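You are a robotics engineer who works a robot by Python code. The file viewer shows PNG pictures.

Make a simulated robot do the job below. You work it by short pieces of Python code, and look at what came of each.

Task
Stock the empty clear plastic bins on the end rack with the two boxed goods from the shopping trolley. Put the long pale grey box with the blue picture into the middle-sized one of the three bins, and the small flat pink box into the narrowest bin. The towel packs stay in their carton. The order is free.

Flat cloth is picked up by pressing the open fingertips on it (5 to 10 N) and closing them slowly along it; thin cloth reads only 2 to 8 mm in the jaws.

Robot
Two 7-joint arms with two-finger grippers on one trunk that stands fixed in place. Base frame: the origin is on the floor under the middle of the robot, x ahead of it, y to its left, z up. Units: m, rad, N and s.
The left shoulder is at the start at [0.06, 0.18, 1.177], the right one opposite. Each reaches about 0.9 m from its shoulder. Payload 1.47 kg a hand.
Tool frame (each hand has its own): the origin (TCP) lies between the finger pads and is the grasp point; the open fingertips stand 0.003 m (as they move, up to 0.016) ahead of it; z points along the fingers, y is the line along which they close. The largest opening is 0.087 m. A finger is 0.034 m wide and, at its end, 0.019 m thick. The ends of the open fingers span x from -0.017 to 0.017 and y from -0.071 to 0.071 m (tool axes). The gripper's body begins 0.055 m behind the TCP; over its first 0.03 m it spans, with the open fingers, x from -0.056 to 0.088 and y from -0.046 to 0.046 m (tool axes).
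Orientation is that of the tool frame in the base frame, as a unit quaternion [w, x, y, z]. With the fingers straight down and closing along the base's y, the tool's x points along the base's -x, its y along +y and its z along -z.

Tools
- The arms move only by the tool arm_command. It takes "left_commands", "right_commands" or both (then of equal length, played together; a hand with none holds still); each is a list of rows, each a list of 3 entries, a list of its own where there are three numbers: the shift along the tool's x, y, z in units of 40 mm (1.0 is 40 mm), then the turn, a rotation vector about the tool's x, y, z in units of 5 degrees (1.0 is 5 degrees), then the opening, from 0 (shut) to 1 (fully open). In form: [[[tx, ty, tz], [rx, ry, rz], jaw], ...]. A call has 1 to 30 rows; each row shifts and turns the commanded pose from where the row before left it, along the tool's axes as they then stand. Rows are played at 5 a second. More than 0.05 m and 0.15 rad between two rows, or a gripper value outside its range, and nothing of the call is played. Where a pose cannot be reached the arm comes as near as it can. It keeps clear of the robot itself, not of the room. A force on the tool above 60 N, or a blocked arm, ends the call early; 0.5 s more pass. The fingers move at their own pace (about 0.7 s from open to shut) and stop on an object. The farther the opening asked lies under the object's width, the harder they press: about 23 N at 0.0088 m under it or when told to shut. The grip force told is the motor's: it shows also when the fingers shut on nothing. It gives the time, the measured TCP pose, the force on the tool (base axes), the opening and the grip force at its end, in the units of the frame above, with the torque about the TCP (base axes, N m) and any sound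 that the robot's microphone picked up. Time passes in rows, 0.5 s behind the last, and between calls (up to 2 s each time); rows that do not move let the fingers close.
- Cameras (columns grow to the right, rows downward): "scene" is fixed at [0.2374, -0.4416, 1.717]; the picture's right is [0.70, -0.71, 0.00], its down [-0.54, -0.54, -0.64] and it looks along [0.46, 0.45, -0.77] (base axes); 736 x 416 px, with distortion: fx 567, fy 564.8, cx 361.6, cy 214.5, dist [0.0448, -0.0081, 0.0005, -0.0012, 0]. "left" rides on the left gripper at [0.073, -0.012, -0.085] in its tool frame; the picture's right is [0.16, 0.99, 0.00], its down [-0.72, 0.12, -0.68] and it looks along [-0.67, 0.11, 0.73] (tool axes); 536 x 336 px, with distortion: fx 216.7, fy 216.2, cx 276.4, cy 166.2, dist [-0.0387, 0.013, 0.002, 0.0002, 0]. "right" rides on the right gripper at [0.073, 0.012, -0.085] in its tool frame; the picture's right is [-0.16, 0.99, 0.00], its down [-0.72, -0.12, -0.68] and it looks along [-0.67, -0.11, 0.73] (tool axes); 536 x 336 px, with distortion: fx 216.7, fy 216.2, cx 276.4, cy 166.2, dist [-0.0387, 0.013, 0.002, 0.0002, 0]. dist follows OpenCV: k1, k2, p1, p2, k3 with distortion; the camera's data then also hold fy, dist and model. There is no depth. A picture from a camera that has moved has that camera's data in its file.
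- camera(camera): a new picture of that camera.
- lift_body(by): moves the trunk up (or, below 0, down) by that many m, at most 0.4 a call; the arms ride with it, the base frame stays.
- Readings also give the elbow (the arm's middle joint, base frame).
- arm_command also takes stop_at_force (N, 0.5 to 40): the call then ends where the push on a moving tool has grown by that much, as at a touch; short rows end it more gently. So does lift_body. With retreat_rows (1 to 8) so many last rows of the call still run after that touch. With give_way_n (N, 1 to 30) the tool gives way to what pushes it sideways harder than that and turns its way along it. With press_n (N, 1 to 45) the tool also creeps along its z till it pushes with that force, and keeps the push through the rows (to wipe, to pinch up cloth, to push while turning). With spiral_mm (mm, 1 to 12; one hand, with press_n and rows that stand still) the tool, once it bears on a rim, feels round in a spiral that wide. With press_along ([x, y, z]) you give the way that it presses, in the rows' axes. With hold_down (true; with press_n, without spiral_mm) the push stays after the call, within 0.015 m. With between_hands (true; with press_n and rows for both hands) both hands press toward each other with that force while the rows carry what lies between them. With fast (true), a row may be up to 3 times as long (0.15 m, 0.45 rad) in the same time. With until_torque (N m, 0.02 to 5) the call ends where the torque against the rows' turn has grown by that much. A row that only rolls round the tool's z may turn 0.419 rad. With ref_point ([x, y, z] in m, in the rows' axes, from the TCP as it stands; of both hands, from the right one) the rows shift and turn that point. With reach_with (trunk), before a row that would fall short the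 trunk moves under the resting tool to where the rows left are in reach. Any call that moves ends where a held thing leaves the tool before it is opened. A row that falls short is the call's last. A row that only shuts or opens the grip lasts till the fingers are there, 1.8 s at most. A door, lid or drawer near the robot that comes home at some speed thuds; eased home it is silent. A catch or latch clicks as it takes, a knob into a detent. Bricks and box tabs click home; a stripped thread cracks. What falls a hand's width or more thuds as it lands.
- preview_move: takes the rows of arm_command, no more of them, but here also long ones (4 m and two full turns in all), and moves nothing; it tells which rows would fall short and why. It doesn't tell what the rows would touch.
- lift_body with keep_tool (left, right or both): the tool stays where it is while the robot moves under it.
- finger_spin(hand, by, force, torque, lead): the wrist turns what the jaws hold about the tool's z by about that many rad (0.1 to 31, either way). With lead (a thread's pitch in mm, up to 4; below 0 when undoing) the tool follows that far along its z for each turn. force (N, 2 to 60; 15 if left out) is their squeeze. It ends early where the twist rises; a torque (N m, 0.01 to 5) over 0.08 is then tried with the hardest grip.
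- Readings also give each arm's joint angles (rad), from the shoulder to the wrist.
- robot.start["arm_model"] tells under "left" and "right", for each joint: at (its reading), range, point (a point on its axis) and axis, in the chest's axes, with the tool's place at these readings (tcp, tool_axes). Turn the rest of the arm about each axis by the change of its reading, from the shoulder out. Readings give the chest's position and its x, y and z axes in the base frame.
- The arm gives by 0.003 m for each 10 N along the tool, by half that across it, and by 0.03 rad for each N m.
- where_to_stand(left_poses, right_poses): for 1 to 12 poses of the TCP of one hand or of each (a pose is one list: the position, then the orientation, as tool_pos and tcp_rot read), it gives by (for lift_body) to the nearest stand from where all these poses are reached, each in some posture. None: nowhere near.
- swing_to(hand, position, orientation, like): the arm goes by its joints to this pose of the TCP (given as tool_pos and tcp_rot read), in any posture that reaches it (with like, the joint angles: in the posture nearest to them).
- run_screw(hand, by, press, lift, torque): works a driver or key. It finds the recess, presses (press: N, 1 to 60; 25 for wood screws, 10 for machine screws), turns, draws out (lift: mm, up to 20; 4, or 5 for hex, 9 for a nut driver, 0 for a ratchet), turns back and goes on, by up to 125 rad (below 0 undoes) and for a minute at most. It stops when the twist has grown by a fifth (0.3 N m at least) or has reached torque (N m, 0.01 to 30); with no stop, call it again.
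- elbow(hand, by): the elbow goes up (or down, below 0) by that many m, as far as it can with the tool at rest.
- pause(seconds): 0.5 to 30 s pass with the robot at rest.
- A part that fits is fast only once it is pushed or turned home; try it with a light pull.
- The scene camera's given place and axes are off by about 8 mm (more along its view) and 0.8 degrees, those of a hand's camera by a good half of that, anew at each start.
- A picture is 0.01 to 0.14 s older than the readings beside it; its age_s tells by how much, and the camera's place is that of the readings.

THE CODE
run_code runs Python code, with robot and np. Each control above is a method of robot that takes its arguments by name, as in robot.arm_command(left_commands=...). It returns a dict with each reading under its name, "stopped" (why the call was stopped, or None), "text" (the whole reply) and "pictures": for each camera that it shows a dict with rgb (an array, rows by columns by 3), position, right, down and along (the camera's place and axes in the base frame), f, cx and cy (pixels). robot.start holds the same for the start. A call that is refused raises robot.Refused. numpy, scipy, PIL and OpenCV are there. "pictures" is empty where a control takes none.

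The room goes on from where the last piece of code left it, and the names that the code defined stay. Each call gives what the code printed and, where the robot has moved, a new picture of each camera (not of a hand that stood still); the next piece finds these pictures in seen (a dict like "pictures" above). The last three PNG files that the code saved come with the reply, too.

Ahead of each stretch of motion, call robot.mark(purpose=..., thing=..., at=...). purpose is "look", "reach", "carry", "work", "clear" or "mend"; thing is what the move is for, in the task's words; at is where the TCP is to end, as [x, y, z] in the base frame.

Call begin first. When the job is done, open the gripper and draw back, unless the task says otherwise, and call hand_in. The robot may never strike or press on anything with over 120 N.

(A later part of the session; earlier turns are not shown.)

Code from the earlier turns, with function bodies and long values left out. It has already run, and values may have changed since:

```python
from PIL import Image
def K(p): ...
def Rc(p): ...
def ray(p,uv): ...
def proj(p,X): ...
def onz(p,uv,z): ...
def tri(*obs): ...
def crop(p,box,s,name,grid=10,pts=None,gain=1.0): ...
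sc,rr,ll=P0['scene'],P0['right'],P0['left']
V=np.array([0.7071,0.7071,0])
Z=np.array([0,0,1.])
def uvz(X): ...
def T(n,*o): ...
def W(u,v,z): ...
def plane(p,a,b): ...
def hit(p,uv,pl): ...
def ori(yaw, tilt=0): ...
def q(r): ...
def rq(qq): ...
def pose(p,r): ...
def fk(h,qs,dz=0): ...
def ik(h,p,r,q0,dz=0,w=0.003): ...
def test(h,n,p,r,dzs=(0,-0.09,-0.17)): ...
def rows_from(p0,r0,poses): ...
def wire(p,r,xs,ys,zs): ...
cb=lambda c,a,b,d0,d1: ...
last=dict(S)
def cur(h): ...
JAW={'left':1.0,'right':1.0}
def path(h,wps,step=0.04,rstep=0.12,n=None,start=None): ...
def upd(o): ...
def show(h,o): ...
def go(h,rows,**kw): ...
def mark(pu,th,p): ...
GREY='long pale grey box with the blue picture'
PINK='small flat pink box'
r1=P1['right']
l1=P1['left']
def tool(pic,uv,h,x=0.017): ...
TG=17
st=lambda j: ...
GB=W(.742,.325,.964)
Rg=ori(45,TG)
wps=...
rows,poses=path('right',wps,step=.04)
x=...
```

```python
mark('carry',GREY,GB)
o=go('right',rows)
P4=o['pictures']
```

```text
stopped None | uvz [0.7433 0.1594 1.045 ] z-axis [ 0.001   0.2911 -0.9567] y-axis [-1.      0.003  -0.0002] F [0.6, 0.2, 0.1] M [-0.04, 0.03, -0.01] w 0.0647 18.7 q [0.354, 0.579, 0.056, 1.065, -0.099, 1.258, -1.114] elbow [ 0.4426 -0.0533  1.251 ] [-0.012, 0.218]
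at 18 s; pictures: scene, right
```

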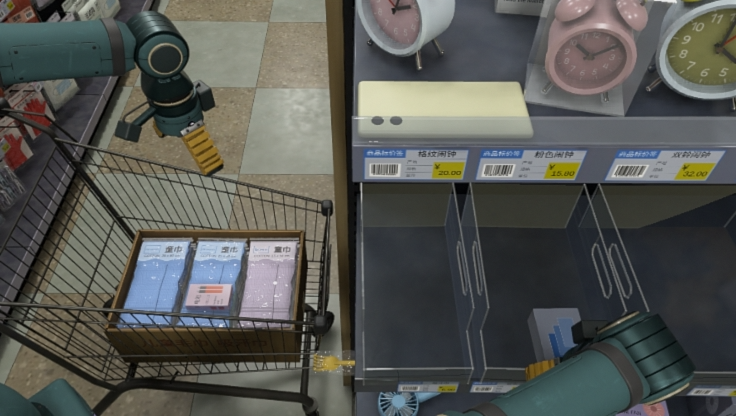

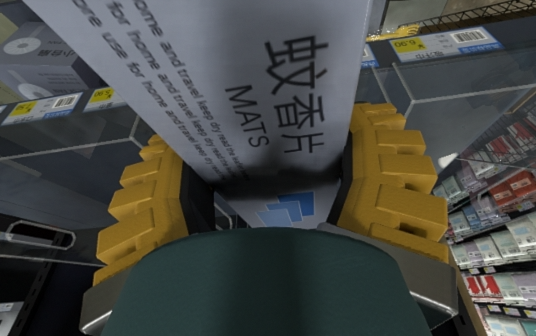

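```python
P4=dict(seen); r4=P4['right']; s4=P4['scene']
pts=[W(.4834,.1956,.9816),W(.6326,.1945,.988),W(.650,.194,.989),W(.829,.187,.995),W(.86,.188,.994)]
print(proj(r4,pts))
crop(r4,(0,0,536,260),3,'a.png',grid=20,pts=proj(r4,pts),gain=1.5)
crop(s4,(160,260,260,335),10,'b.png')
crop(s4,(490,280,640,400),7,'c.png',gain=1.4)
for uv in [(532,309),(578,309)]: print(uvz(onz(s4,uv,1.059)))
```

```text
[[672.8191  59.0605]
 [428.5305 100.5443]
 [405.0386 104.1831]
 [173.0381 136.3565]
 [139.18   141.3815]]
[0.7069 0.2432 1.059 ]
[0.7673 0.2433 1.059 ]
at 18 s; pictures: a.png, b.png, c.png
```

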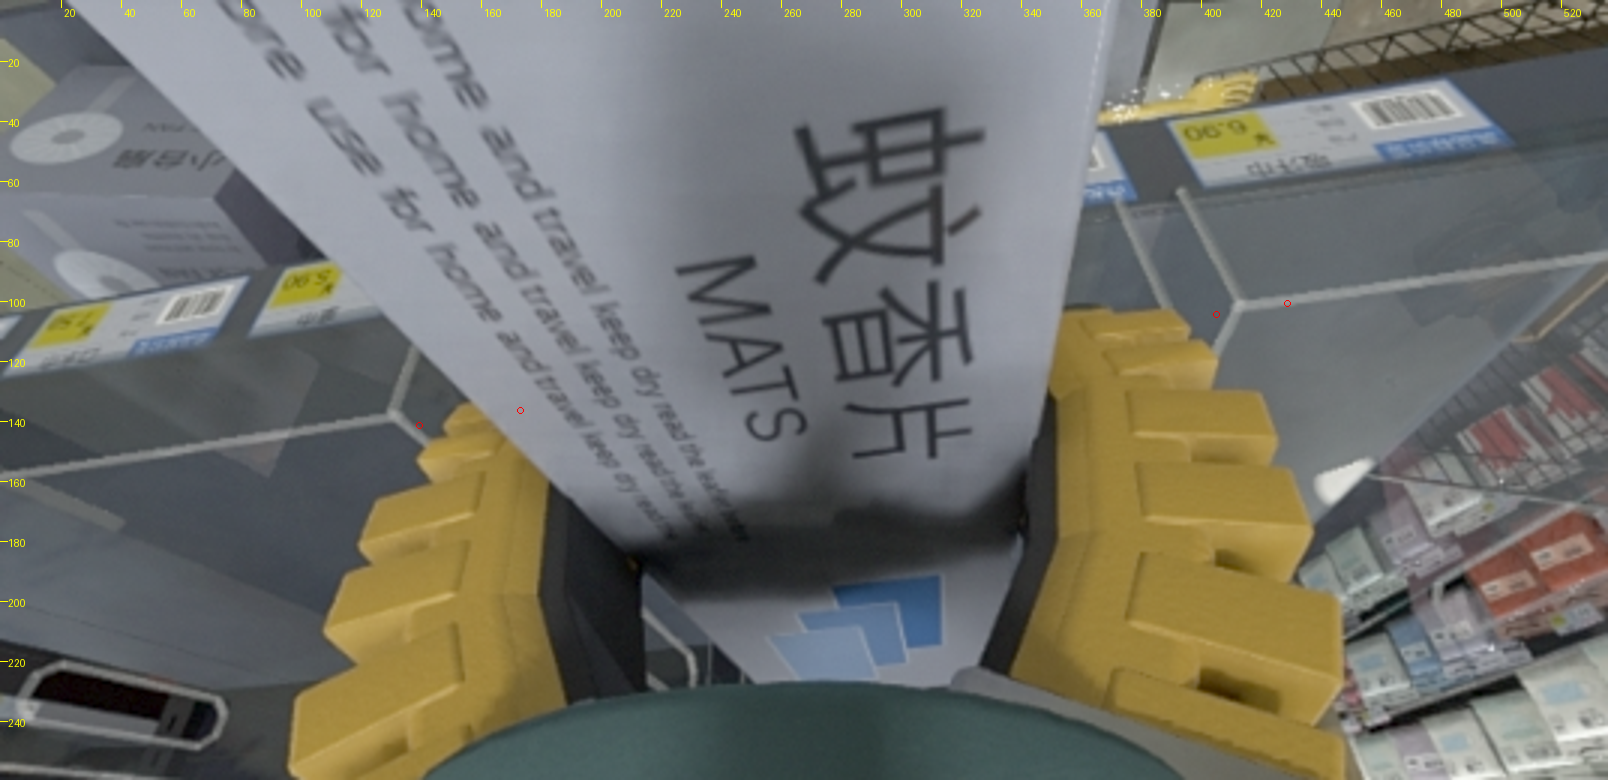

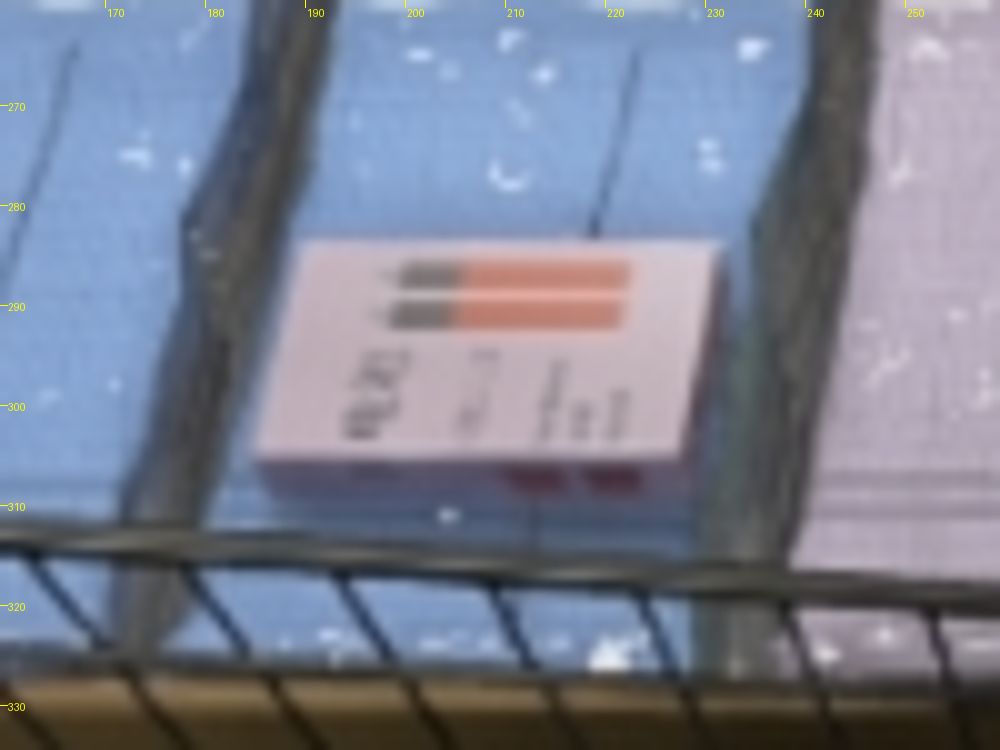

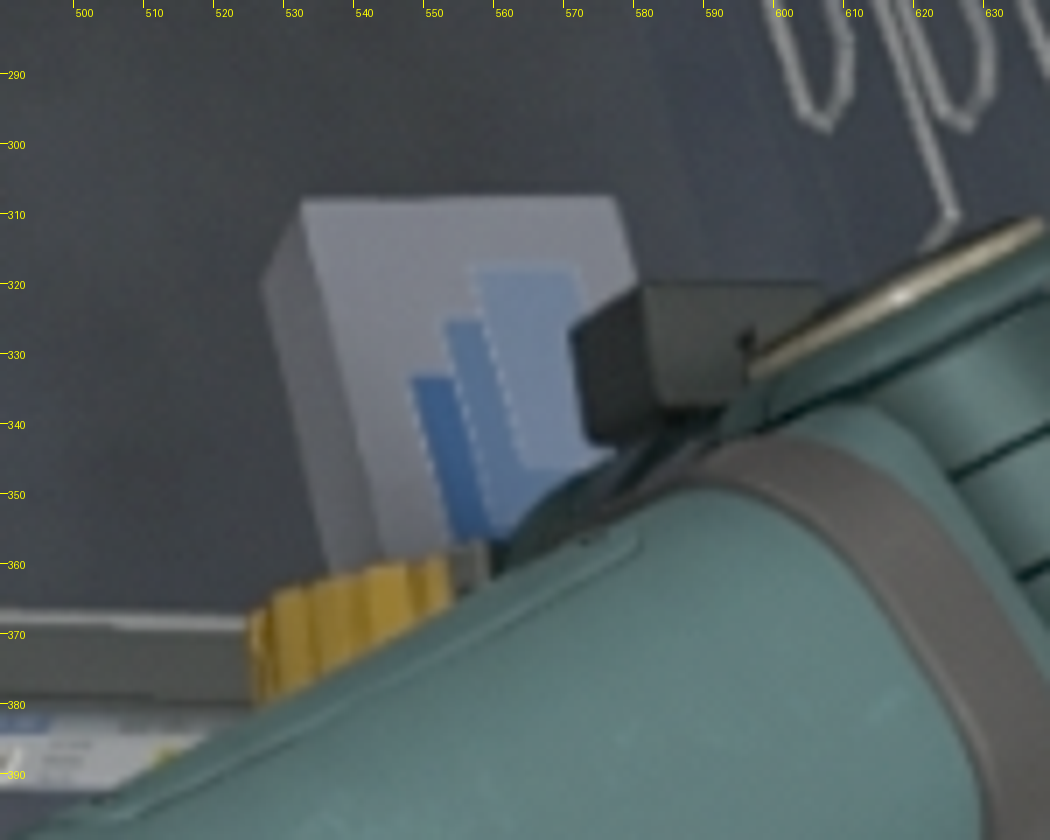

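```python
T('b1 FR top',(sc,(472.4,367.6)),(rr,(225.2,141.4)),(r4,(412.5,101)))
T('b1 FR top',(rr,(225.2,141.4)),(r4,(412.5,101)))
T('b1 FR bottom',(sc,(467.4,383)),(r4,(393,62.5)))
T('b2 FL bottom',(sc,(480.4,382.6)),(r4,(372,66)))
T('b3 FL top',(sc,(644.4,372)),(r4,(130,138)))
print(uvz(hit(r4,(393,62.5),(W(0,.196,0),V))),uvz(hit(r4,(412.5,101),(W(0,.196,0),V))))
for uv in [(532.5,308.3),(526.8,320.5)]: print(uvz(hit(s4,uv,(W(0,.2435,0),V))))
for uv in [(185,305.2),(227.6,305.2),(231.4,283.6),(190,283.4)]: print('pink',uvz(onz(s4,uv,0.574)))
for uv in [(291.8,12),(305,34.3),(341,8.5)]: print('pink l',uvz(onz(l1,uv,0.574)))
```

```text
b1 FR top [ 0.5907 -0.3107  0.9809] uvz [0.6374 0.198  0.9809] [0.0037, 0.0019, 0.0031]
b1 FR top [ 0.5923 -0.3124  0.9815] uvz [0.6397 0.1979 0.9815] [0.0015, 0.0015]
b1 FR bottom [ 0.5917 -0.3075  0.927 ] uvz [0.6358 0.2009 0.927 ] [0.0027, 0.0027]
b2 FL bottom [ 0.6053 -0.3207  0.9273] uvz [0.6547 0.2012 0.9273] [0.0026, 0.0026]
b3 FL top [ 0.7374 -0.4789  0.9957] uvz [0.8601 0.1827 0.9957] [0.0028, 0.0028]
[0.6419 0.196  0.9374] [0.6425 0.196  0.985 ]
[0.7073 0.2435 1.0603]
[0.7069 0.2435 1.0279]
pink [0.0751 0.5419 0.574 ]
pink [0.1728 0.5411 0.574 ]
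pink [0.1728 0.6003 0.574 ]
pink [0.075  0.6015 0.574 ]
pink l [0.1746 0.5438 0.574 ]
pink l [0.1736 0.6018 0.574 ]
pink l [0.078  0.6043 0.574 ]
at 18 s; pictures: none, as the robot has not moved
```

```python
GB=W(.746,.328,.957)
rows,poses=path('right',[(W(.746,.27,1.04),Rg,.54),(W(.746,.322,1.022),Rg,.54),(W(.746,.328,.974),Rg,.54)],step=.028)
for p,r,j in poses: print(uvz(p))
pv=robot.preview_move(right_commands=rows+rows_from(poses[-1][0],Rg,[(W(.746,.328,.94),Rg,.54)])); print(pv['text'])
if 'every row' in pv['text']:
    mark('carry',GREY,GB)
    o=go('right',rows)
    if not o['stopped'] and np.linalg.norm(o['right_wrist_force'])<3:
        p,r=cur('right')
        o=go('right',rows_from(p,r,[(p-Z*.004*k,r,.54) for k in range(1,9)]),stop_at_force=3)
```

```text
[0.7437 0.1688 1.045 ]
[0.7444 0.1888 1.0446]
[0.7452 0.2151 1.0437]
[0.7457 0.2409 1.0423]
[0.746  0.2664 1.0403]
[0.746  0.2953 1.0355]
[0.746  0.3196 1.0251]
[0.746  0.3256 1.0074]
[0.746  0.3277 0.9856]
[0.746 0.328 0.974]
every row is in reach
stopped None | uvz [0.7456 0.3275 0.9749] z-axis [ 0.001   0.2911 -0.9567] y-axis [-1.      0.003  -0.0002] F [0.9, 0.6, -1.2] M [0.01, -0.01, 0.01] w 0.0647 18.6 q [0.157, 1.011, 0.045, 0.588, -0.147, 1.318, -0.935] elbow [0.4697 0.0743 1.1468] [-0.012, 0.218]
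stopped stopped in row 8 (right hand): the force on the tool changed by as much as was asked; the commanded pose now lies on the row's line, as far along as the tool got | uvz [0.7435 0.3273 0.9518] z-axis [ 0.001   0.2911 -0.9567] y-axis [-1.      0.003  -0.0002] F [-0.4, 0.5, 1.5] M [0.04, 0.04, -0.04] w 0.0647 18.6 q [0.169, 1.011, 0.045, 0.648, -0.147, 1.258, -0.939] elbow [0.4739 0.07   1.1463] [-0.012, 0.218]
at 22 s; pictures: scene, right
```

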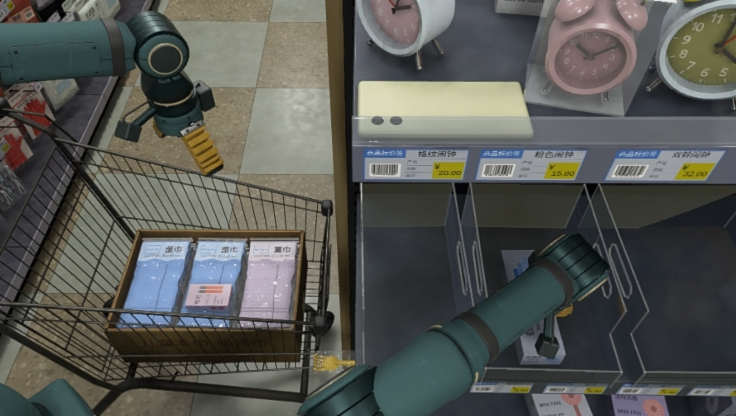

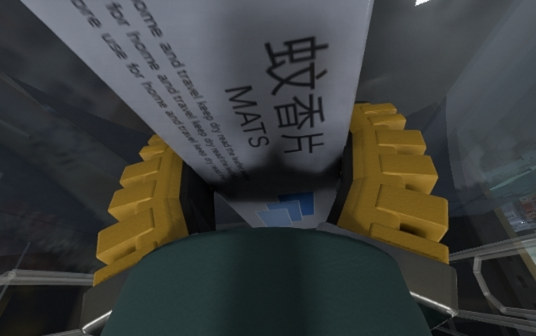

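```python
RP=W(.72,.09,1.045)
mark('clear',GREY,RP)
p,r=cur('right')
JAW['right']=.95
rows,poses=path('right',[(W(.7435,.325,1.005),Rg,.95),(W(.7435,.28,1.035),Rg,.95),(W(.74,.18,1.042),Rg,.95),(RP,Rg,1)],step=.032)
rows=[st(.78),st(.95),st(.95)]+rows
o=go('right',rows)
```

```text
stopped None | uvz [0.7216 0.09   1.0453] z-axis [ 0.0005  0.297  -0.9549] y-axis [-1.     -0.0032 -0.0016] F [0.0, 0.4, 0.7] M [0.03, 0.05, -0.03] w 0.0866 0.1 q [0.466, 0.419, 0.059, 1.288, -0.063, 1.187, -1.225] elbow [ 0.4171 -0.1001  1.2835] [-0.012, 0.218]
at 26 s; pictures: scene, right
```

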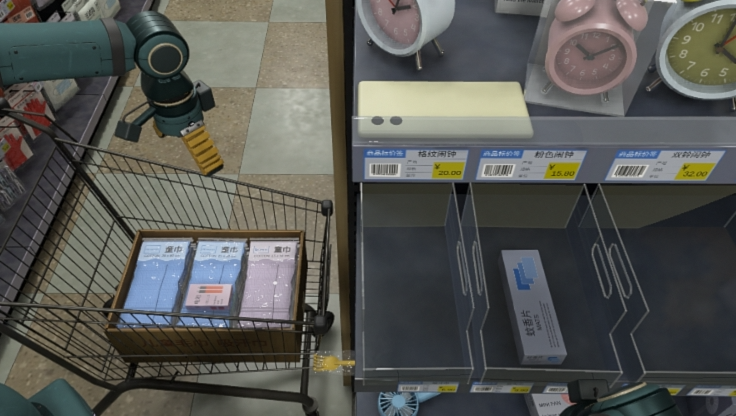

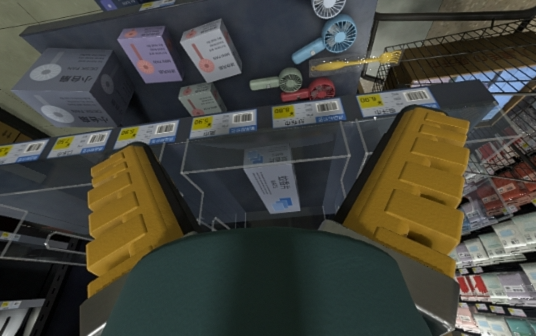

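```python
P5=dict(seen)
Rp=ori(-46,0); PP=W(.125,.572,.569)
rows,poses=path('left',[(W(.135,.566,.80),ori(-40,0),1),(W(.125,.572,.64),Rp,.95)],step=.042)
x=np.array(last['left_joint angles'])
for p,r,j in poses:
    x,e=ik('left',p,r,x,-.166); print(uvz(p).round(3),x.round(2),round(e,4),uvz(fk('left',x,-.166)[2][3]).round(2))
pv=robot.preview_move(left_commands=rows+rows_from(poses[-1][0],Rp,[(PP,Rp,.95)])); print(pv['text'])
if 'every row' in pv['text']:
    mark('reach',PINK,PP)
    o=go('left',rows)
```

```text
[0.199 0.526 1.085] [-0.06  0.25  0.05  1.66 -0.38  1.29  0.19] 0.0 [-0.07  0.34  1.34]
[0.19  0.531 1.058] [-0.02  0.25  0.04  1.72 -0.39  1.21  0.11] 0.0 [-0.08  0.34  1.34]
[0.179 0.539 1.021] [ 0.03  0.27  0.03  1.79 -0.4   1.11  0.01] 0.0 [-0.07  0.35  1.33]
[0.169 0.545 0.984] [ 0.07  0.3   0.02  1.85 -0.42  1.02 -0.09] 0.0 [-0.07  0.36  1.32]
[0.159 0.551 0.947] [ 0.12  0.34  0.02  1.89 -0.45  0.92 -0.18] 0.0 [-0.07  0.37  1.32]
[0.151 0.556 0.91 ] [ 0.16  0.39  0.01  1.93 -0.48  0.83 -0.26] 0.0 [-0.06  0.39  1.3 ]
[0.144 0.56  0.873] [ 0.2   0.45  0.01  1.95 -0.53  0.74 -0.34] 0.0 [-0.05  0.4   1.29]
[0.139 0.564 0.835] [ 0.24  0.52 -0.    1.96 -0.57  0.66 -0.4 ] 0.0 [-0.04  0.42  1.27]
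[0.135 0.566 0.797] [ 0.27  0.6  -0.01  1.96 -0.63  0.58 -0.45] 0.0 [-0.03  0.44  1.25]
[0.131 0.568 0.759] [ 0.28  0.68 -0.04  1.94 -0.67  0.51 -0.45] 0.0 [-0.02  0.46  1.23]
[0.128 0.57  0.721] [ 0.29  0.76 -0.07  1.92 -0.71  0.44 -0.45] 0.0 [-0.01  0.47  1.21]
[0.126 0.571 0.683] [ 0.3   0.86 -0.1   1.88 -0.74  0.37 -0.45] 0.0 [0.   0.48 1.18]
[0.125 0.572 0.654] [ 0.3   0.93 -0.12  1.85 -0.76  0.33 -0.45] 0.0 [0.01 0.49 1.16]
[0.125 0.572 0.64 ] [ 0.31  0.96 -0.13  1.83 -0.77  0.31 -0.45] 0.0 [0.02 0.49 1.14]
every row is in reach
stopped None | uvz [0.1245 0.5727 0.6372] z-axis [ 0.0011  0.0026 -1.    ] y-axis [0.0157 0.9999 0.0026] F [0.5, -0.3, -0.3] M [0.0, -0.02, 0.03] w 0.0832 0.7 q [0.295, 0.97, -0.154, 1.824, -0.749, 0.295, -0.463] elbow [0.0251 0.4948 1.1427] [-0.012, 0.218]
at 30 s; pictures: scene, left
```

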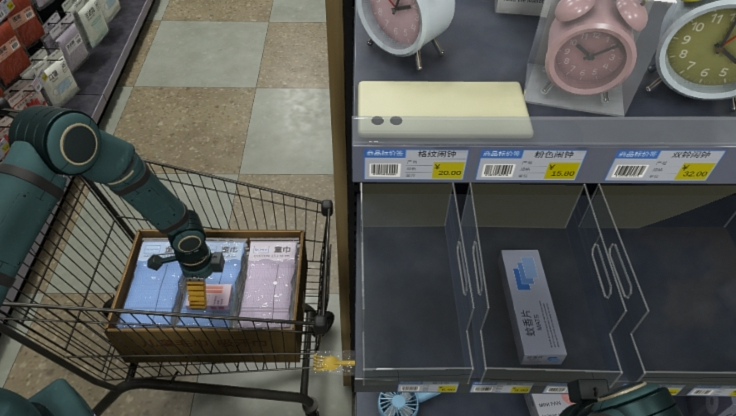

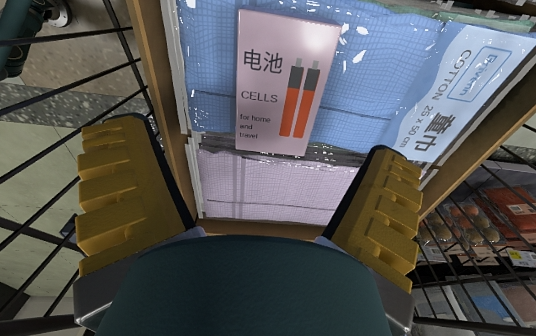

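```python
P6=dict(seen); l6=P6['left']
c=[(239.3,9.7),(235.3,148.5),(304.3,155.3),(341.3,26)]
crop(l6,(210,0,370,170),6,'a.png',pts=c)
T('nl',(l6,c[0]),(s4,(185,305.2)))
T('nr',(l6,c[1]),(s4,(227.6,305.2)),(l1,(291.8,12)),(rr,(432.4,11)))
T('fr',(l6,c[2]),(s4,(231.4,283.6)),(l1,(305,34.3)),(r1,(366,7.5)))
T('fl',(l6,c[3]),(s4,(190,283.4)),(l1,(341,8.5)))
for z in (.570,.574):
    X=np.array([uvz(onz(l6,a,z)) for a in c]); print(X,X.mean(0))
```

```text
nl [0.4356 0.333  0.5699] uvz [0.0725 0.5435 0.5699] [0.0014, 0.0014]
nr [0.5076 0.2609 0.5723] uvz [0.1745 0.5434 0.5723] [0.0008, 0.0025, 0.0006, 0.0026]
fr [0.5482 0.3042 0.5726] uvz [0.1725 0.6028 0.5726] [0.0022, 0.0013, 0.0013, 0.0009]
fl [0.4809 0.3772 0.5644] uvz [0.0733 0.6068 0.5644] [0.002, 0.0017, 0.0034]
[[0.0713 0.5427 0.57  ]
 [0.1761 0.5424 0.57  ]
 [0.1752 0.6058 0.57  ]
 [0.0706 0.6047 0.57  ]] [0.1233 0.5739 0.57  ]
[[0.0708 0.5432 0.574 ]
 [0.1728 0.5429 0.574 ]
 [0.1719 0.6046 0.574 ]
 [0.0701 0.6036 0.574 ]] [0.1214 0.5736 0.574 ]
at 30 s; pictures: a.png
```

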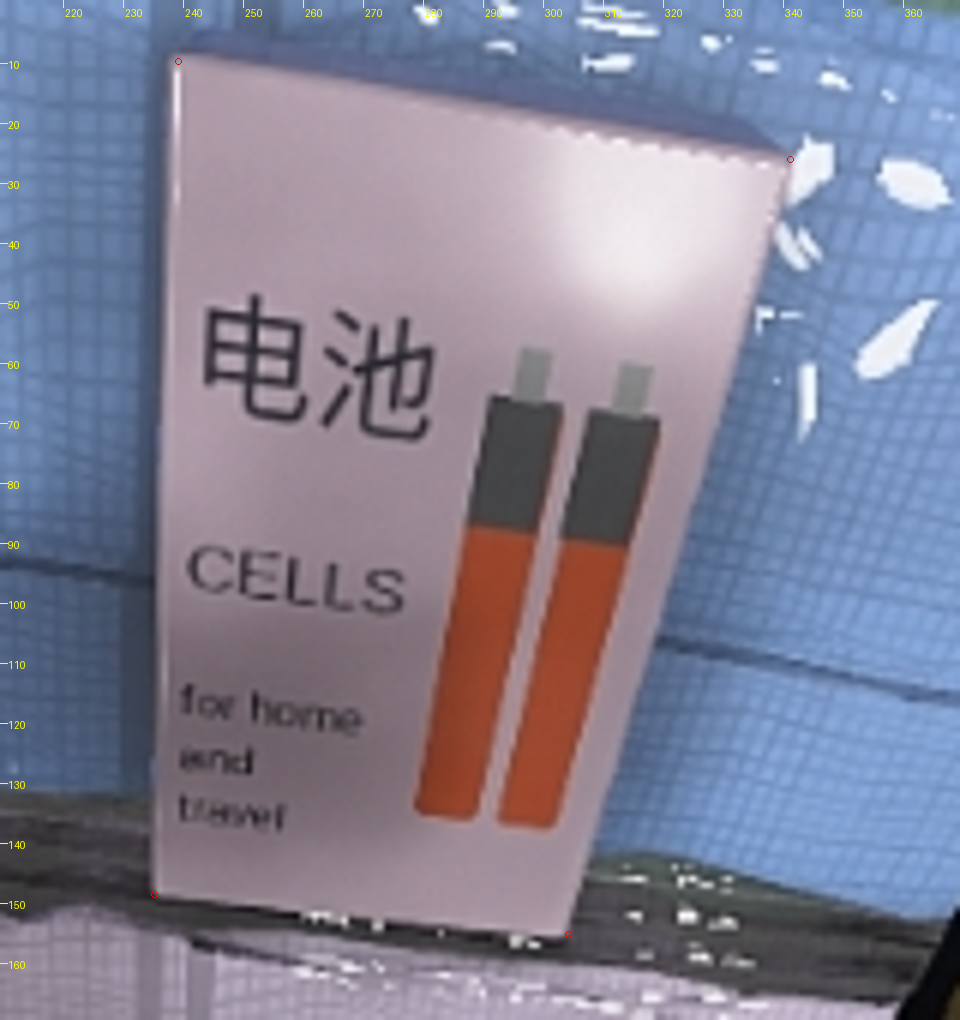

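```python
Rp=ori(-45,0); PP=W(.1228,.5735,.5695)
mark('reach',PINK,PP)
rows,poses=path('left',[(PP,Rp,.92)],step=.022)
o=go('left',rows)
p,r=cur('left')
if not o['stopped'] and abs(p[2]-.5695)<.0025 and np.linalg.norm(o['left_wrist_force'])<3:
    o=go('left',[st(.78),st(.66),st(.54),st(.54)])
```

```text
stopped None | uvz [0.1247 0.5713 0.5707] z-axis [ 0.0011  0.0026 -1.    ] y-axis [-0.0014  1.      0.0026] F [0.1, -0.1, 0.0] M [0.01, 0.03, -0.01] w 0.0806 1.0 q [0.312, 1.14, -0.187, 1.705, -0.75, 0.229, -0.438] elbow [0.0451 0.5042 1.0872] [-0.012, 0.218]
stopped None | uvz [0.1245 0.5713 0.5704] z-axis [ 0.0011  0.0026 -1.    ] y-axis [-0.0014  1.      0.0026] F [0.2, -0.9, 0.8] M [0.02, -0.04, 0.03] w 0.0596 21.0 q [0.312, 1.141, -0.188, 1.707, -0.75, 0.227, -0.438] elbow [0.0439 0.5049 1.0877] [-0.012, 0.218]
at 33 s; pictures: scene, left
```

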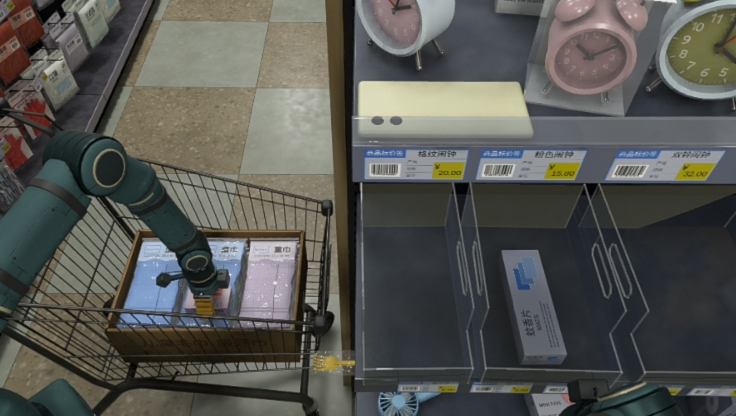

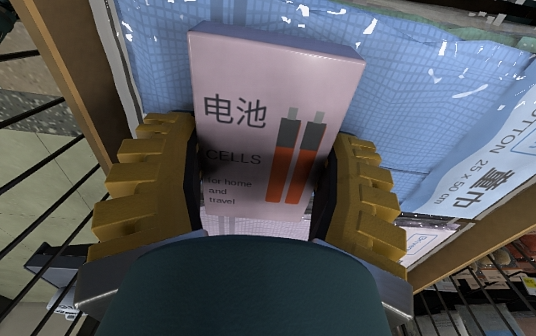

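```python
P7=dict(seen)
PB=W(.563,.29,.947)
mark('carry',PINK,PB)
rows,poses=path('left',[(W(.125,.571,.64),Rp,.54),(W(.135,.562,.72),ori(-40,0),.54)],step=.028)
o=go('left',rows)
r5=P5['right']
crop(r5,(160,60,536,230),4,'a.png',grid=20,gain=1.6,pts=proj(r5,[W(.489,.197,.983),W(.639,.197,.983),W(.657,.197,.983),W(.837,.192,.983)]))
```

```text
stopped None | uvz [0.134  0.5641 0.7208] z-axis [-0.0036 -0.0017 -1.    ] y-axis [-0.083   0.9965 -0.0014] F [-0.4, -0.2, -0.2] M [0.0, 0.03, -0.01] w 0.0596 21.3 q [0.241, 0.771, -0.115, 1.923, -0.66, 0.424, -0.419] elbow [-0.0011  0.4641  1.2095] [-0.012, 0.218]
at 35 s; pictures: scene, left, a.png
```

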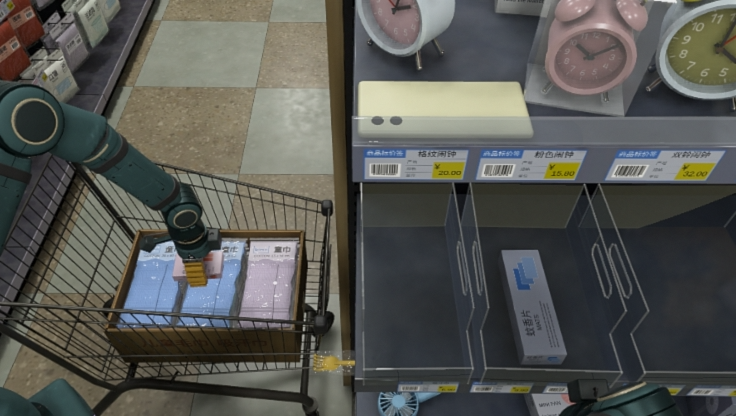

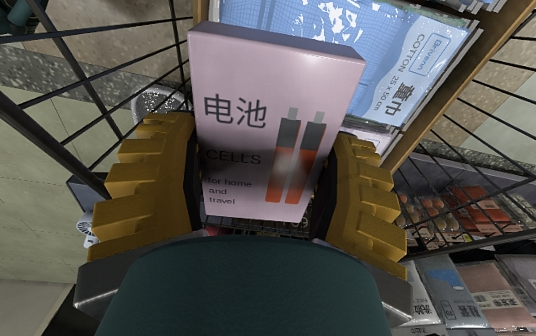

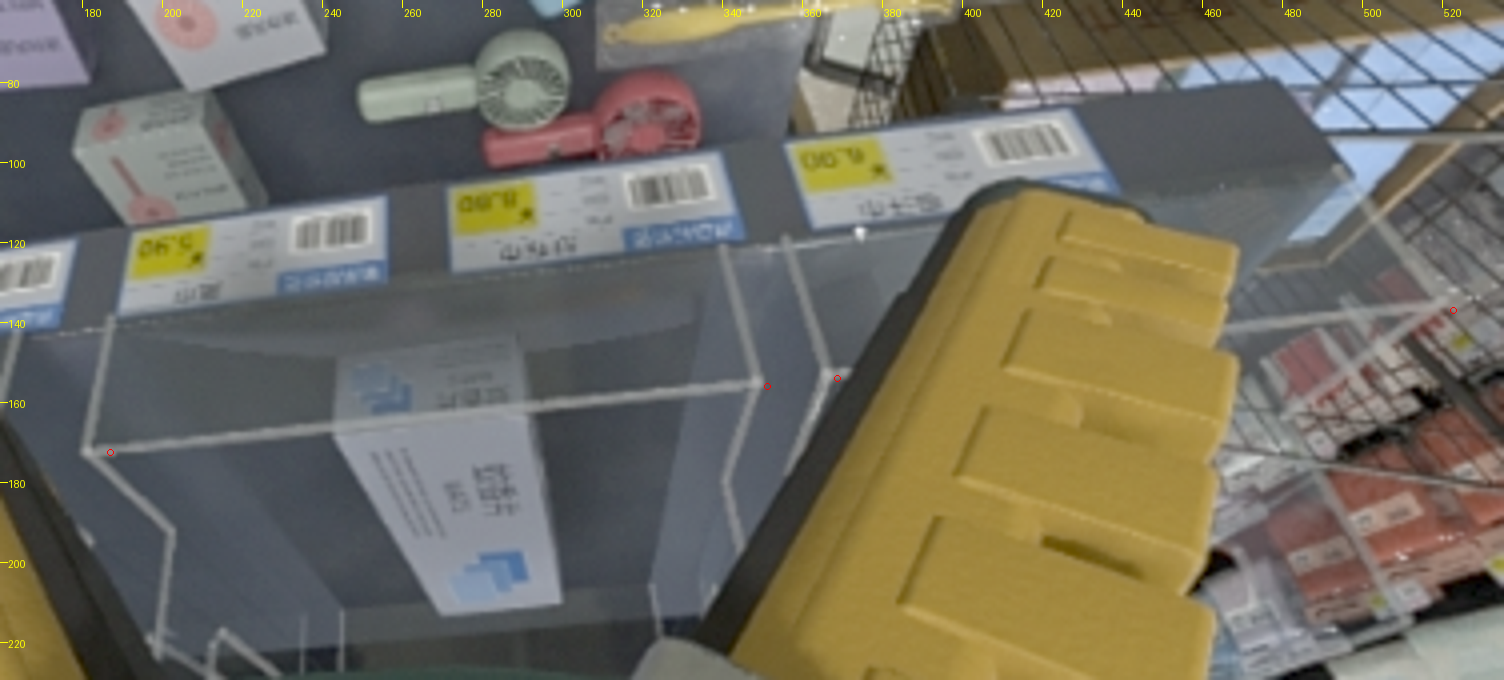

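```python
Rb=ori(45,0)
wps=[(W(.235,.41,.92),ori(0,0),.54),(W(.37,.235,1.025),ori(35,0),.54),(W(.48,.175,1.035),Rb,.54),(W(.563,.18,1.03),Rb,.54)]
rows,poses=path('left',wps,step=.04)
x=np.array(last['left_joint angles'])
for p,r,j in poses:
    x,e=ik('left',p,r,x,-.166); print(uvz(p).round(3),x.round(2),round(e,4),uvz(fk('left',x,-.166)[2][3]).round(2))
pv=robot.preview_move(left_commands=rows+rows_from(poses[-1][0],Rb,[(W(.564,.28,1.02),Rb,.54),(W(.564,.285,.94),Rb,.54)])); print(len(rows),pv['text'])
if 'every row' in pv['text']:
    mark('carry',PINK,PB)
    o=go('left',rows)
```

```text
[0.138 0.558 0.733] [ 0.21  0.74 -0.12  1.95 -0.65  0.43 -0.38] 0.0 [0.   0.46 1.22]
[0.146 0.543 0.757] [ 0.16  0.69 -0.13  1.99 -0.61  0.45 -0.3 ] 0.0 [0.   0.44 1.24]
[0.159 0.523 0.789] [ 0.07  0.62 -0.15  2.04 -0.57  0.49 -0.18] 0.0 [0.   0.42 1.26]
[0.172 0.502 0.818] [-0.01  0.55 -0.16  2.08 -0.54  0.54 -0.05] 0.0 [-0.    0.4   1.28]
[0.186 0.481 0.846] [-0.09  0.5  -0.16  2.1  -0.5   0.59  0.08] 0.0 [-0.    0.38  1.3 ]
[0.201 0.459 0.873] [-0.18  0.46 -0.17  2.11 -0.47  0.65  0.22] 0.0 [-0.01  0.36  1.31]
[0.217 0.436 0.897] [-0.26  0.42 -0.16  2.12 -0.44  0.7   0.36] 0.0 [-0.01  0.34  1.32]
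[0.234 0.412 0.918] [-0.35  0.4  -0.16  2.11 -0.42  0.75  0.51] 0.0 [-0.01  0.33  1.33]
[0.251 0.387 0.939] [-0.43  0.39 -0.15  2.09 -0.39  0.81  0.66] 0.0 [-0.01  0.32  1.34]
[0.269 0.359 0.96 ] [-0.51  0.38 -0.14  2.06 -0.36  0.87  0.81] 0.0 [-0.    0.3   1.34]
[0.288 0.33  0.979] [-0.59  0.39 -0.13  2.02 -0.33  0.92  0.97] 0.0 [0.   0.29 1.35]
[0.309 0.301 0.997] [-0.67  0.41 -0.12  1.97 -0.3   0.98  1.12] 0.0 [0.01 0.28 1.35]
[0.331 0.273 1.011] [-0.73  0.45 -0.12  1.9  -0.27  1.02  1.26] 0.0 [0.03 0.27 1.35]
[0.356 0.248 1.021] [-0.79  0.5  -0.12  1.81 -0.24  1.07  1.39] 0.0 [0.04 0.25 1.34]
[0.382 0.225 1.027] [-0.84  0.57 -0.12  1.72 -0.22  1.1   1.49] 0.0 [0.07 0.24 1.34]
[0.413 0.201 1.031] [-0.88  0.65 -0.11  1.6  -0.2   1.15  1.57] 0.0 [0.09 0.22 1.33]
[0.448 0.182 1.034] [-0.9   0.75 -0.11  1.45 -0.17  1.21  1.63] 0.0 [0.12 0.21 1.31]
[0.484 0.175 1.035] [-0.9   0.86 -0.12  1.27 -0.16  1.28  1.66] 0.0 [0.15 0.2  1.29]
[0.52  0.176 1.034] [-0.88  0.98 -0.11  1.06 -0.15  1.37  1.64] 0.0 [0.18 0.19 1.26]
[0.549 0.178 1.031] [-0.87  1.09 -0.11  0.85 -0.14  1.46  1.62] 0.0 [0.21 0.19 1.23]
[0.563 0.18  1.03 ] [-0.85  1.16 -0.11  0.72 -0.14  1.51  1.61] 0.0 [0.23 0.19 1.2 ]
21 every row is in reach
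stopped None | uvz [0.5631 0.1815 1.0324] z-axis [ 0.  0. -1.] y-axis [-1.      0.0014  0.    ] F [-0.4, -0.7, 0.5] M [0.01, 0.01, 0.04] w 0.0596 21.3 q [-0.848, 1.154, -0.099, 0.735, -0.15, 1.506, 1.611] elbow [0.2251 0.1879 1.2093] [-0.012, 0.218]
at 40 s; pictures: scene, left
```

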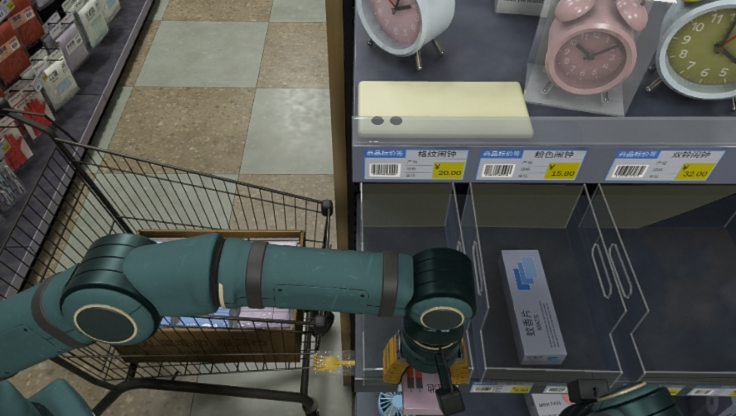

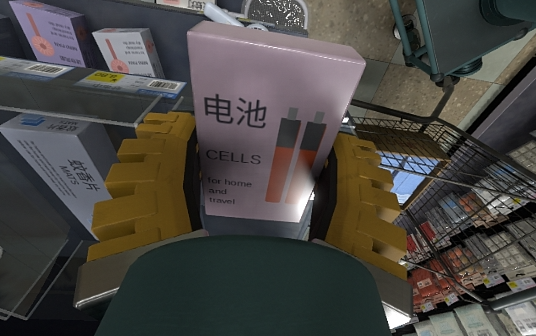

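```python
P8=dict(seen); l8=P8['left']; s8=P8['scene']
pts=[W(.49,.197,.983),W(.641,.197,.983),W(.659,.197,.983),W(.49,.253,.983),W(.49,.254,1.046),W(.641,.197,.934),W(.659,.197,.934),W(.49,.197,.934)]
crop(l8,(60,40,460,300),4,'a.png',grid=20,gain=1.5,pts=proj(l8,pts))
crop(s8,(345,280,505,416),7,'b.png',gain=1.5)
for uv in [(92,230),(105,180),(118,150),(136,127),(406,235),(399,200),(392,178),(380,158)]: print(uv,tool(l8,uv,'left',.019))
```

```text
(92, 230) [ 0.019  -0.0465 -0.0589]
(105, 180) [ 0.019  -0.0523 -0.0431]
(118, 150) [ 0.019  -0.0556 -0.0296]
(136, 127) [ 0.019  -0.0562 -0.0155]
(406, 235) [ 0.019   0.0389 -0.0523]
(399, 200) [ 0.019   0.0428 -0.0383]
(392, 178) [ 0.019   0.0448 -0.0271]
(380, 158) [ 0.019   0.0441 -0.0151]
at 40 s; pictures: a.png, b.png
```

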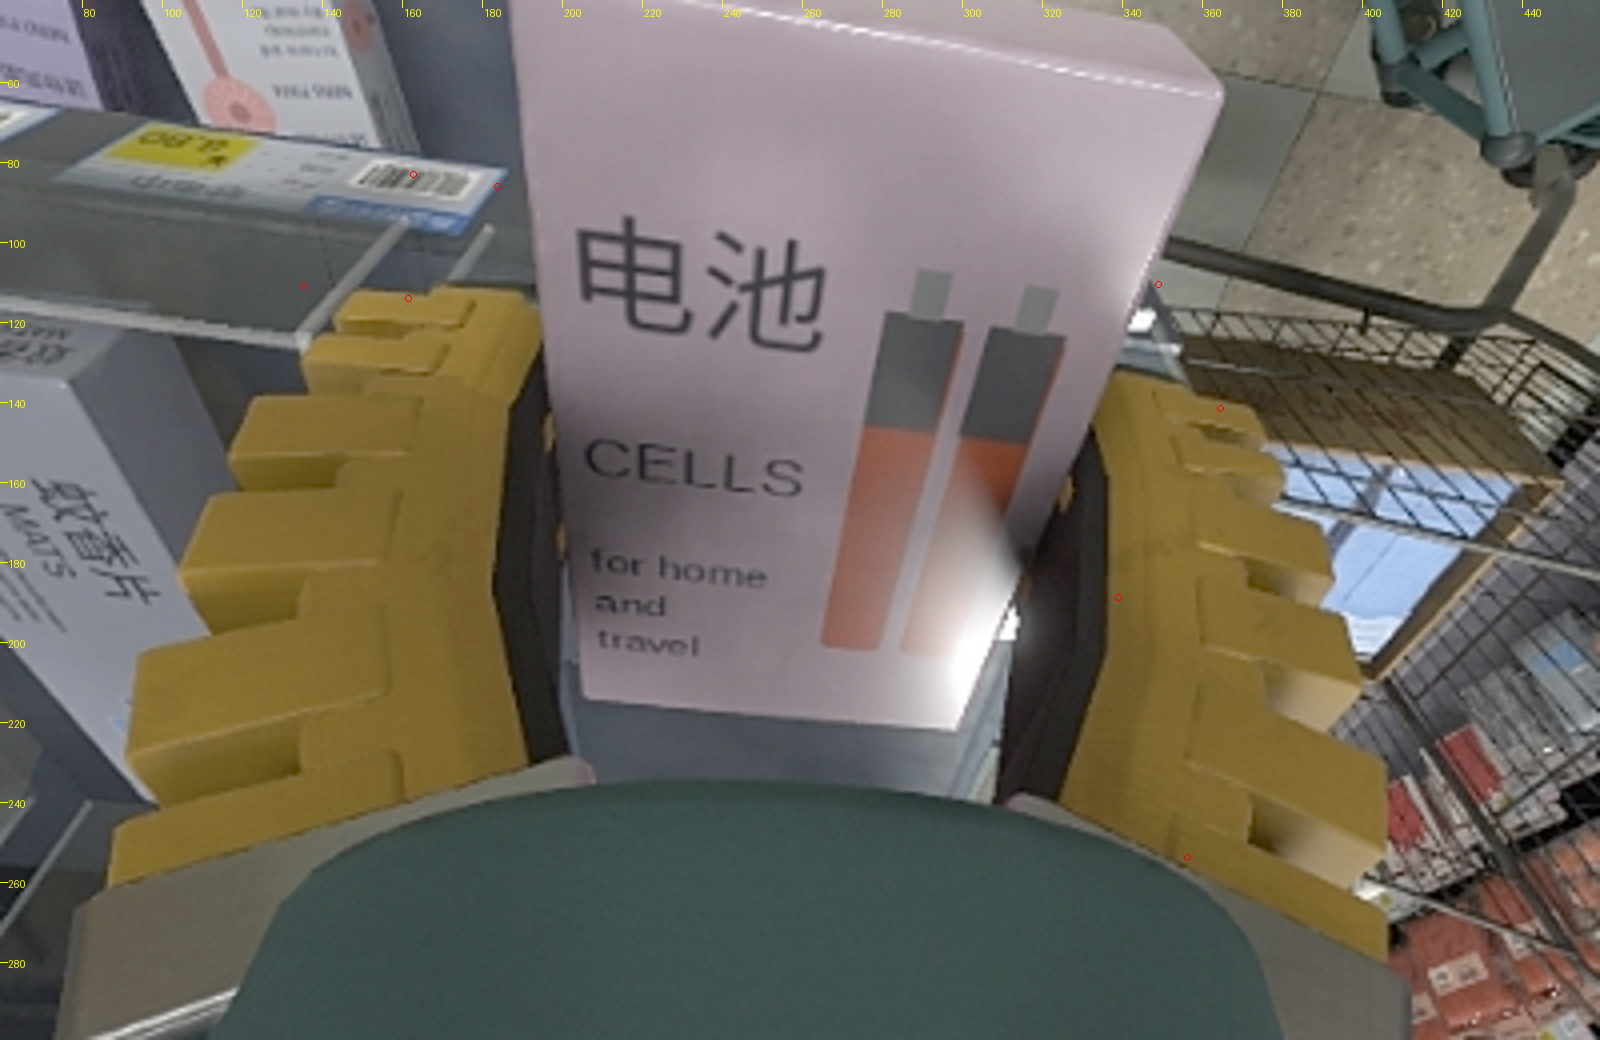

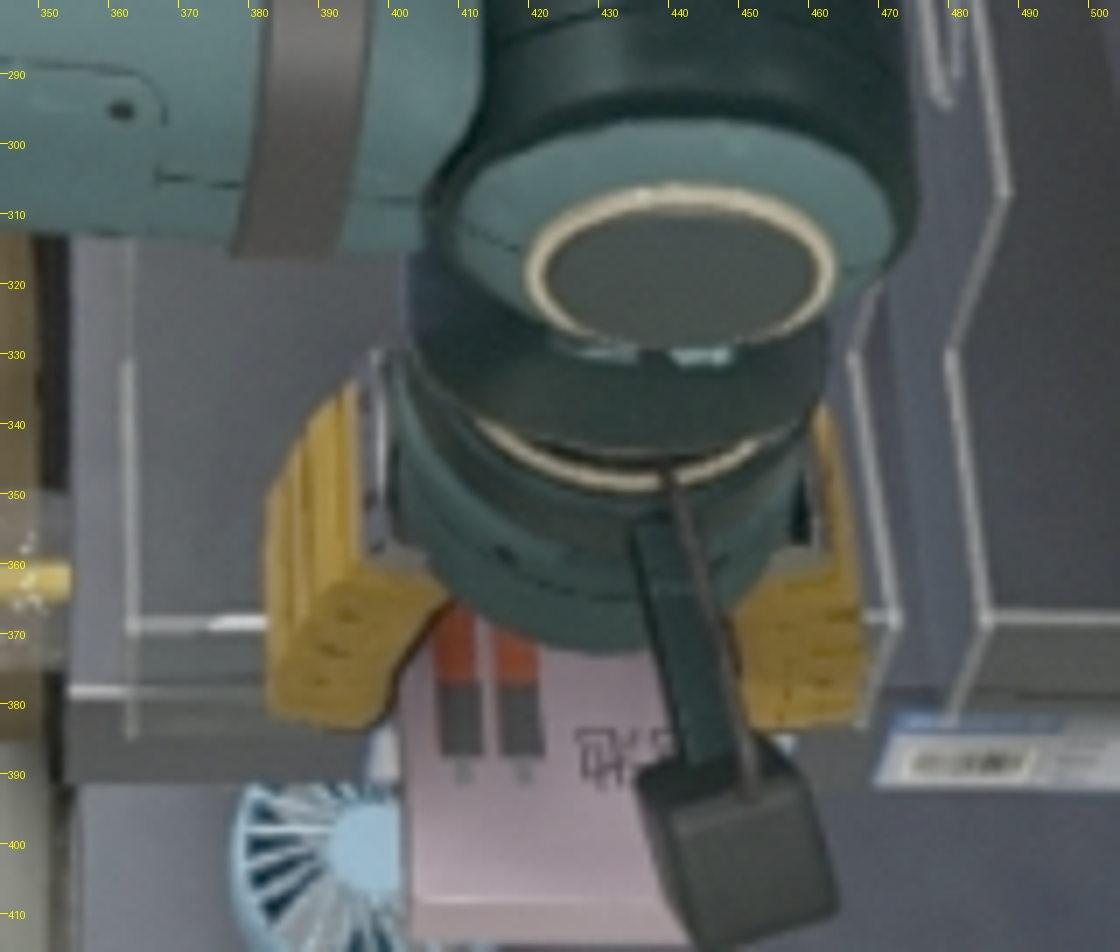

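```python
PB=W(.5605,.29,.947)
rows,poses=path('left',[(W(.5605,.25,1.027),Rb,.54),(W(.5605,.286,1.008),Rb,.54),(W(.5605,.29,.962),Rb,.54)],step=.026)
for p,r,j in poses: print(uvz(p))
pv=robot.preview_move(left_commands=rows+rows_from(poses[-1][0],Rb,[(W(.5605,.29,.935),Rb,.54)])); print(pv['text'])
if 'every row' in pv['text']:
    mark('carry',PINK,PB)
    o=go('left',rows)
    if not o['stopped'] and np.linalg.norm(o['left_wrist_force'])<3:
        p,r=cur('left')
        o=go('left',rows_from(p,r,[(p-Z*.004*k,r,.54) for k in range(1,8)]),stop_at_force=3)
```

```text
[0.5625 0.1908 1.0323]
[0.5615 0.2101 1.0314]
[0.5607 0.2348 1.0291]
[0.5605 0.2594 1.0248]
[0.5605 0.2836 1.0121]
[0.5605 0.2885 0.9932]
[0.5605 0.2898 0.9729]
[0.5605 0.29   0.962 ]
every row is in reach
stopped None | uvz [0.5604 0.2898 0.9618] z-axis [ 0.  0. -1.] y-axis [-1.      0.0014  0.    ] F [-0.5, -0.1, -1.4] M [0.02, -0.01, 0.01] w 0.0596 20.8 q [-0.681, 1.166, -0.126, 0.836, -0.171, 1.353, 1.459] elbow [0.228  0.2449 1.1929] [-0.012, 0.218]
stopped stopped in row 6 (left hand): the force on the tool changed by as much as was asked; the commanded pose now lies on the row's line, as far along as the tool got | uvz [0.5602 0.289  0.9481] z-axis [ 0.  0. -1.] y-axis [-1.      0.0014  0.    ] F [-0.1, -0.1, 0.7] M [0.02, 0.05, -0.02] w 0.06 21.9 q [-0.679, 1.173, -0.127, 0.857, -0.171, 1.323, 1.461] elbow [0.2254 0.2469 1.1899] [-0.012, 0.218]
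at 43 s; pictures: scene, left
```

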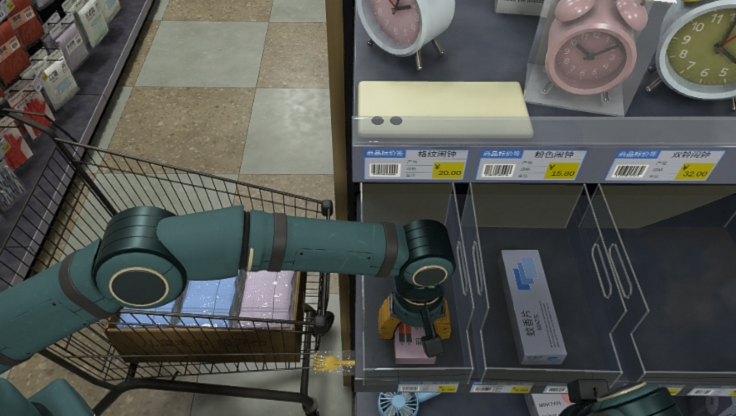

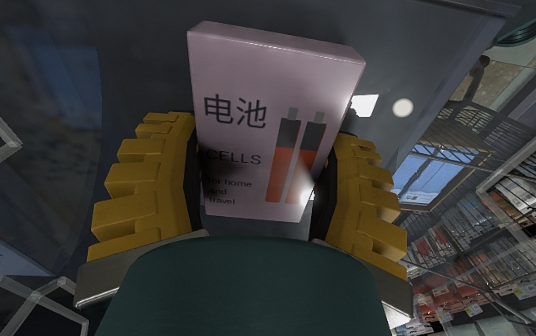

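```python
LP=W(.37,.17,1.045)
mark('clear',PINK,LP)
JAW['left']=.84
rows,poses=path('left',[(W(.5605,.286,1.0),Rb,.84),(W(.5605,.25,1.027),Rb,.84),(W(.555,.185,1.033),Rb,.84),(W(.48,.16,1.04),Rb,.95),(LP,Rb,1)],step=.03)
rows=[st(.74),st(.84),st(.84)]+rows
pv=robot.preview_move(left_commands=rows); print(pv['text'])
if 'every row' in pv['text']:
    o=go('left',rows); print(o['text'][-400:])
```

```text
every row is in reach
stopped None | uvz [0.3705 0.1706 1.046 ] z-axis [ 0.0003 -0.0045 -1.    ] y-axis [-1.     -0.0068 -0.0003] F [-0.7, 0.7, -0.1] M [0.0, 0.01, 0.0] w 0.0872 0.1 q [-0.97, 0.543, -0.143, 1.744, -0.171, 1.127, 1.726] elbow [0.0555 0.2142 1.3504] [-0.012, 0.218]
0.0, -0.04]
right_grip_width: 0.0866
right_grasp_force: 0.1
right_joint angles: [0.464, 0.421, 0.059, 1.288, -0.065, 1.187, -1.225]
right_elbow: [0.2242, -0.3657, 1.2835]
left joints allow a turn about the tool's z of: [5.585, -1.571]
trunk travel left (down, up): [-0.012, 0.218]
chest position: [0.0302, -0.0008, 1.0126]
chest axes: [[1.0, 0.0, -0.0001], [0.0, 1.0, 0.0001], [0.0001, -0.0001, 1.0]]
at 48 s; pictures: scene, left
```

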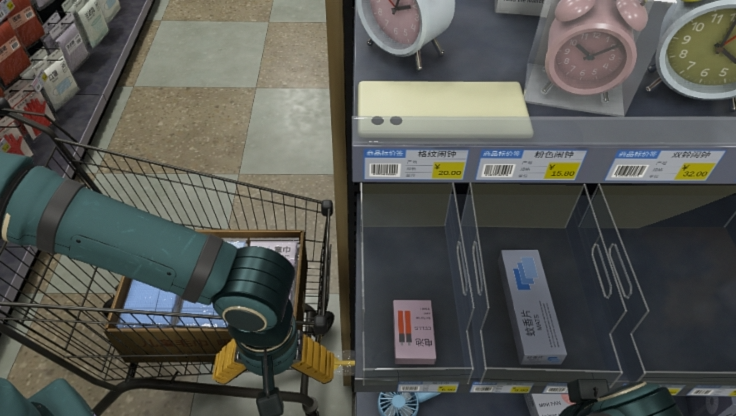

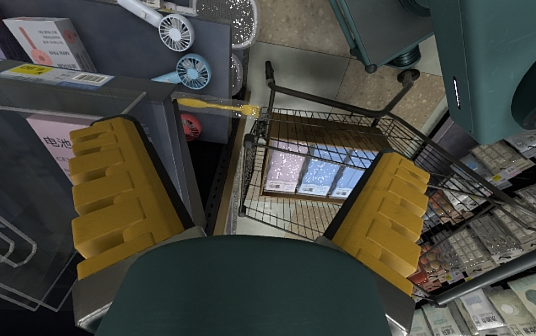

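```python
s9=robot.camera(camera='scene')['pictures']['scene']
d=np.abs(s9['rgb'].astype(int)-sc['rgb'].astype(int)).clip(0,80)*3
Image.fromarray(np.hstack([s9['rgb'][:,336:],d[:,336:].astype(np.uint8)])).resize((1600,832),Image.LANCZOS).save('a.png')
```

```text
at 48 s; pictures: a.png
```

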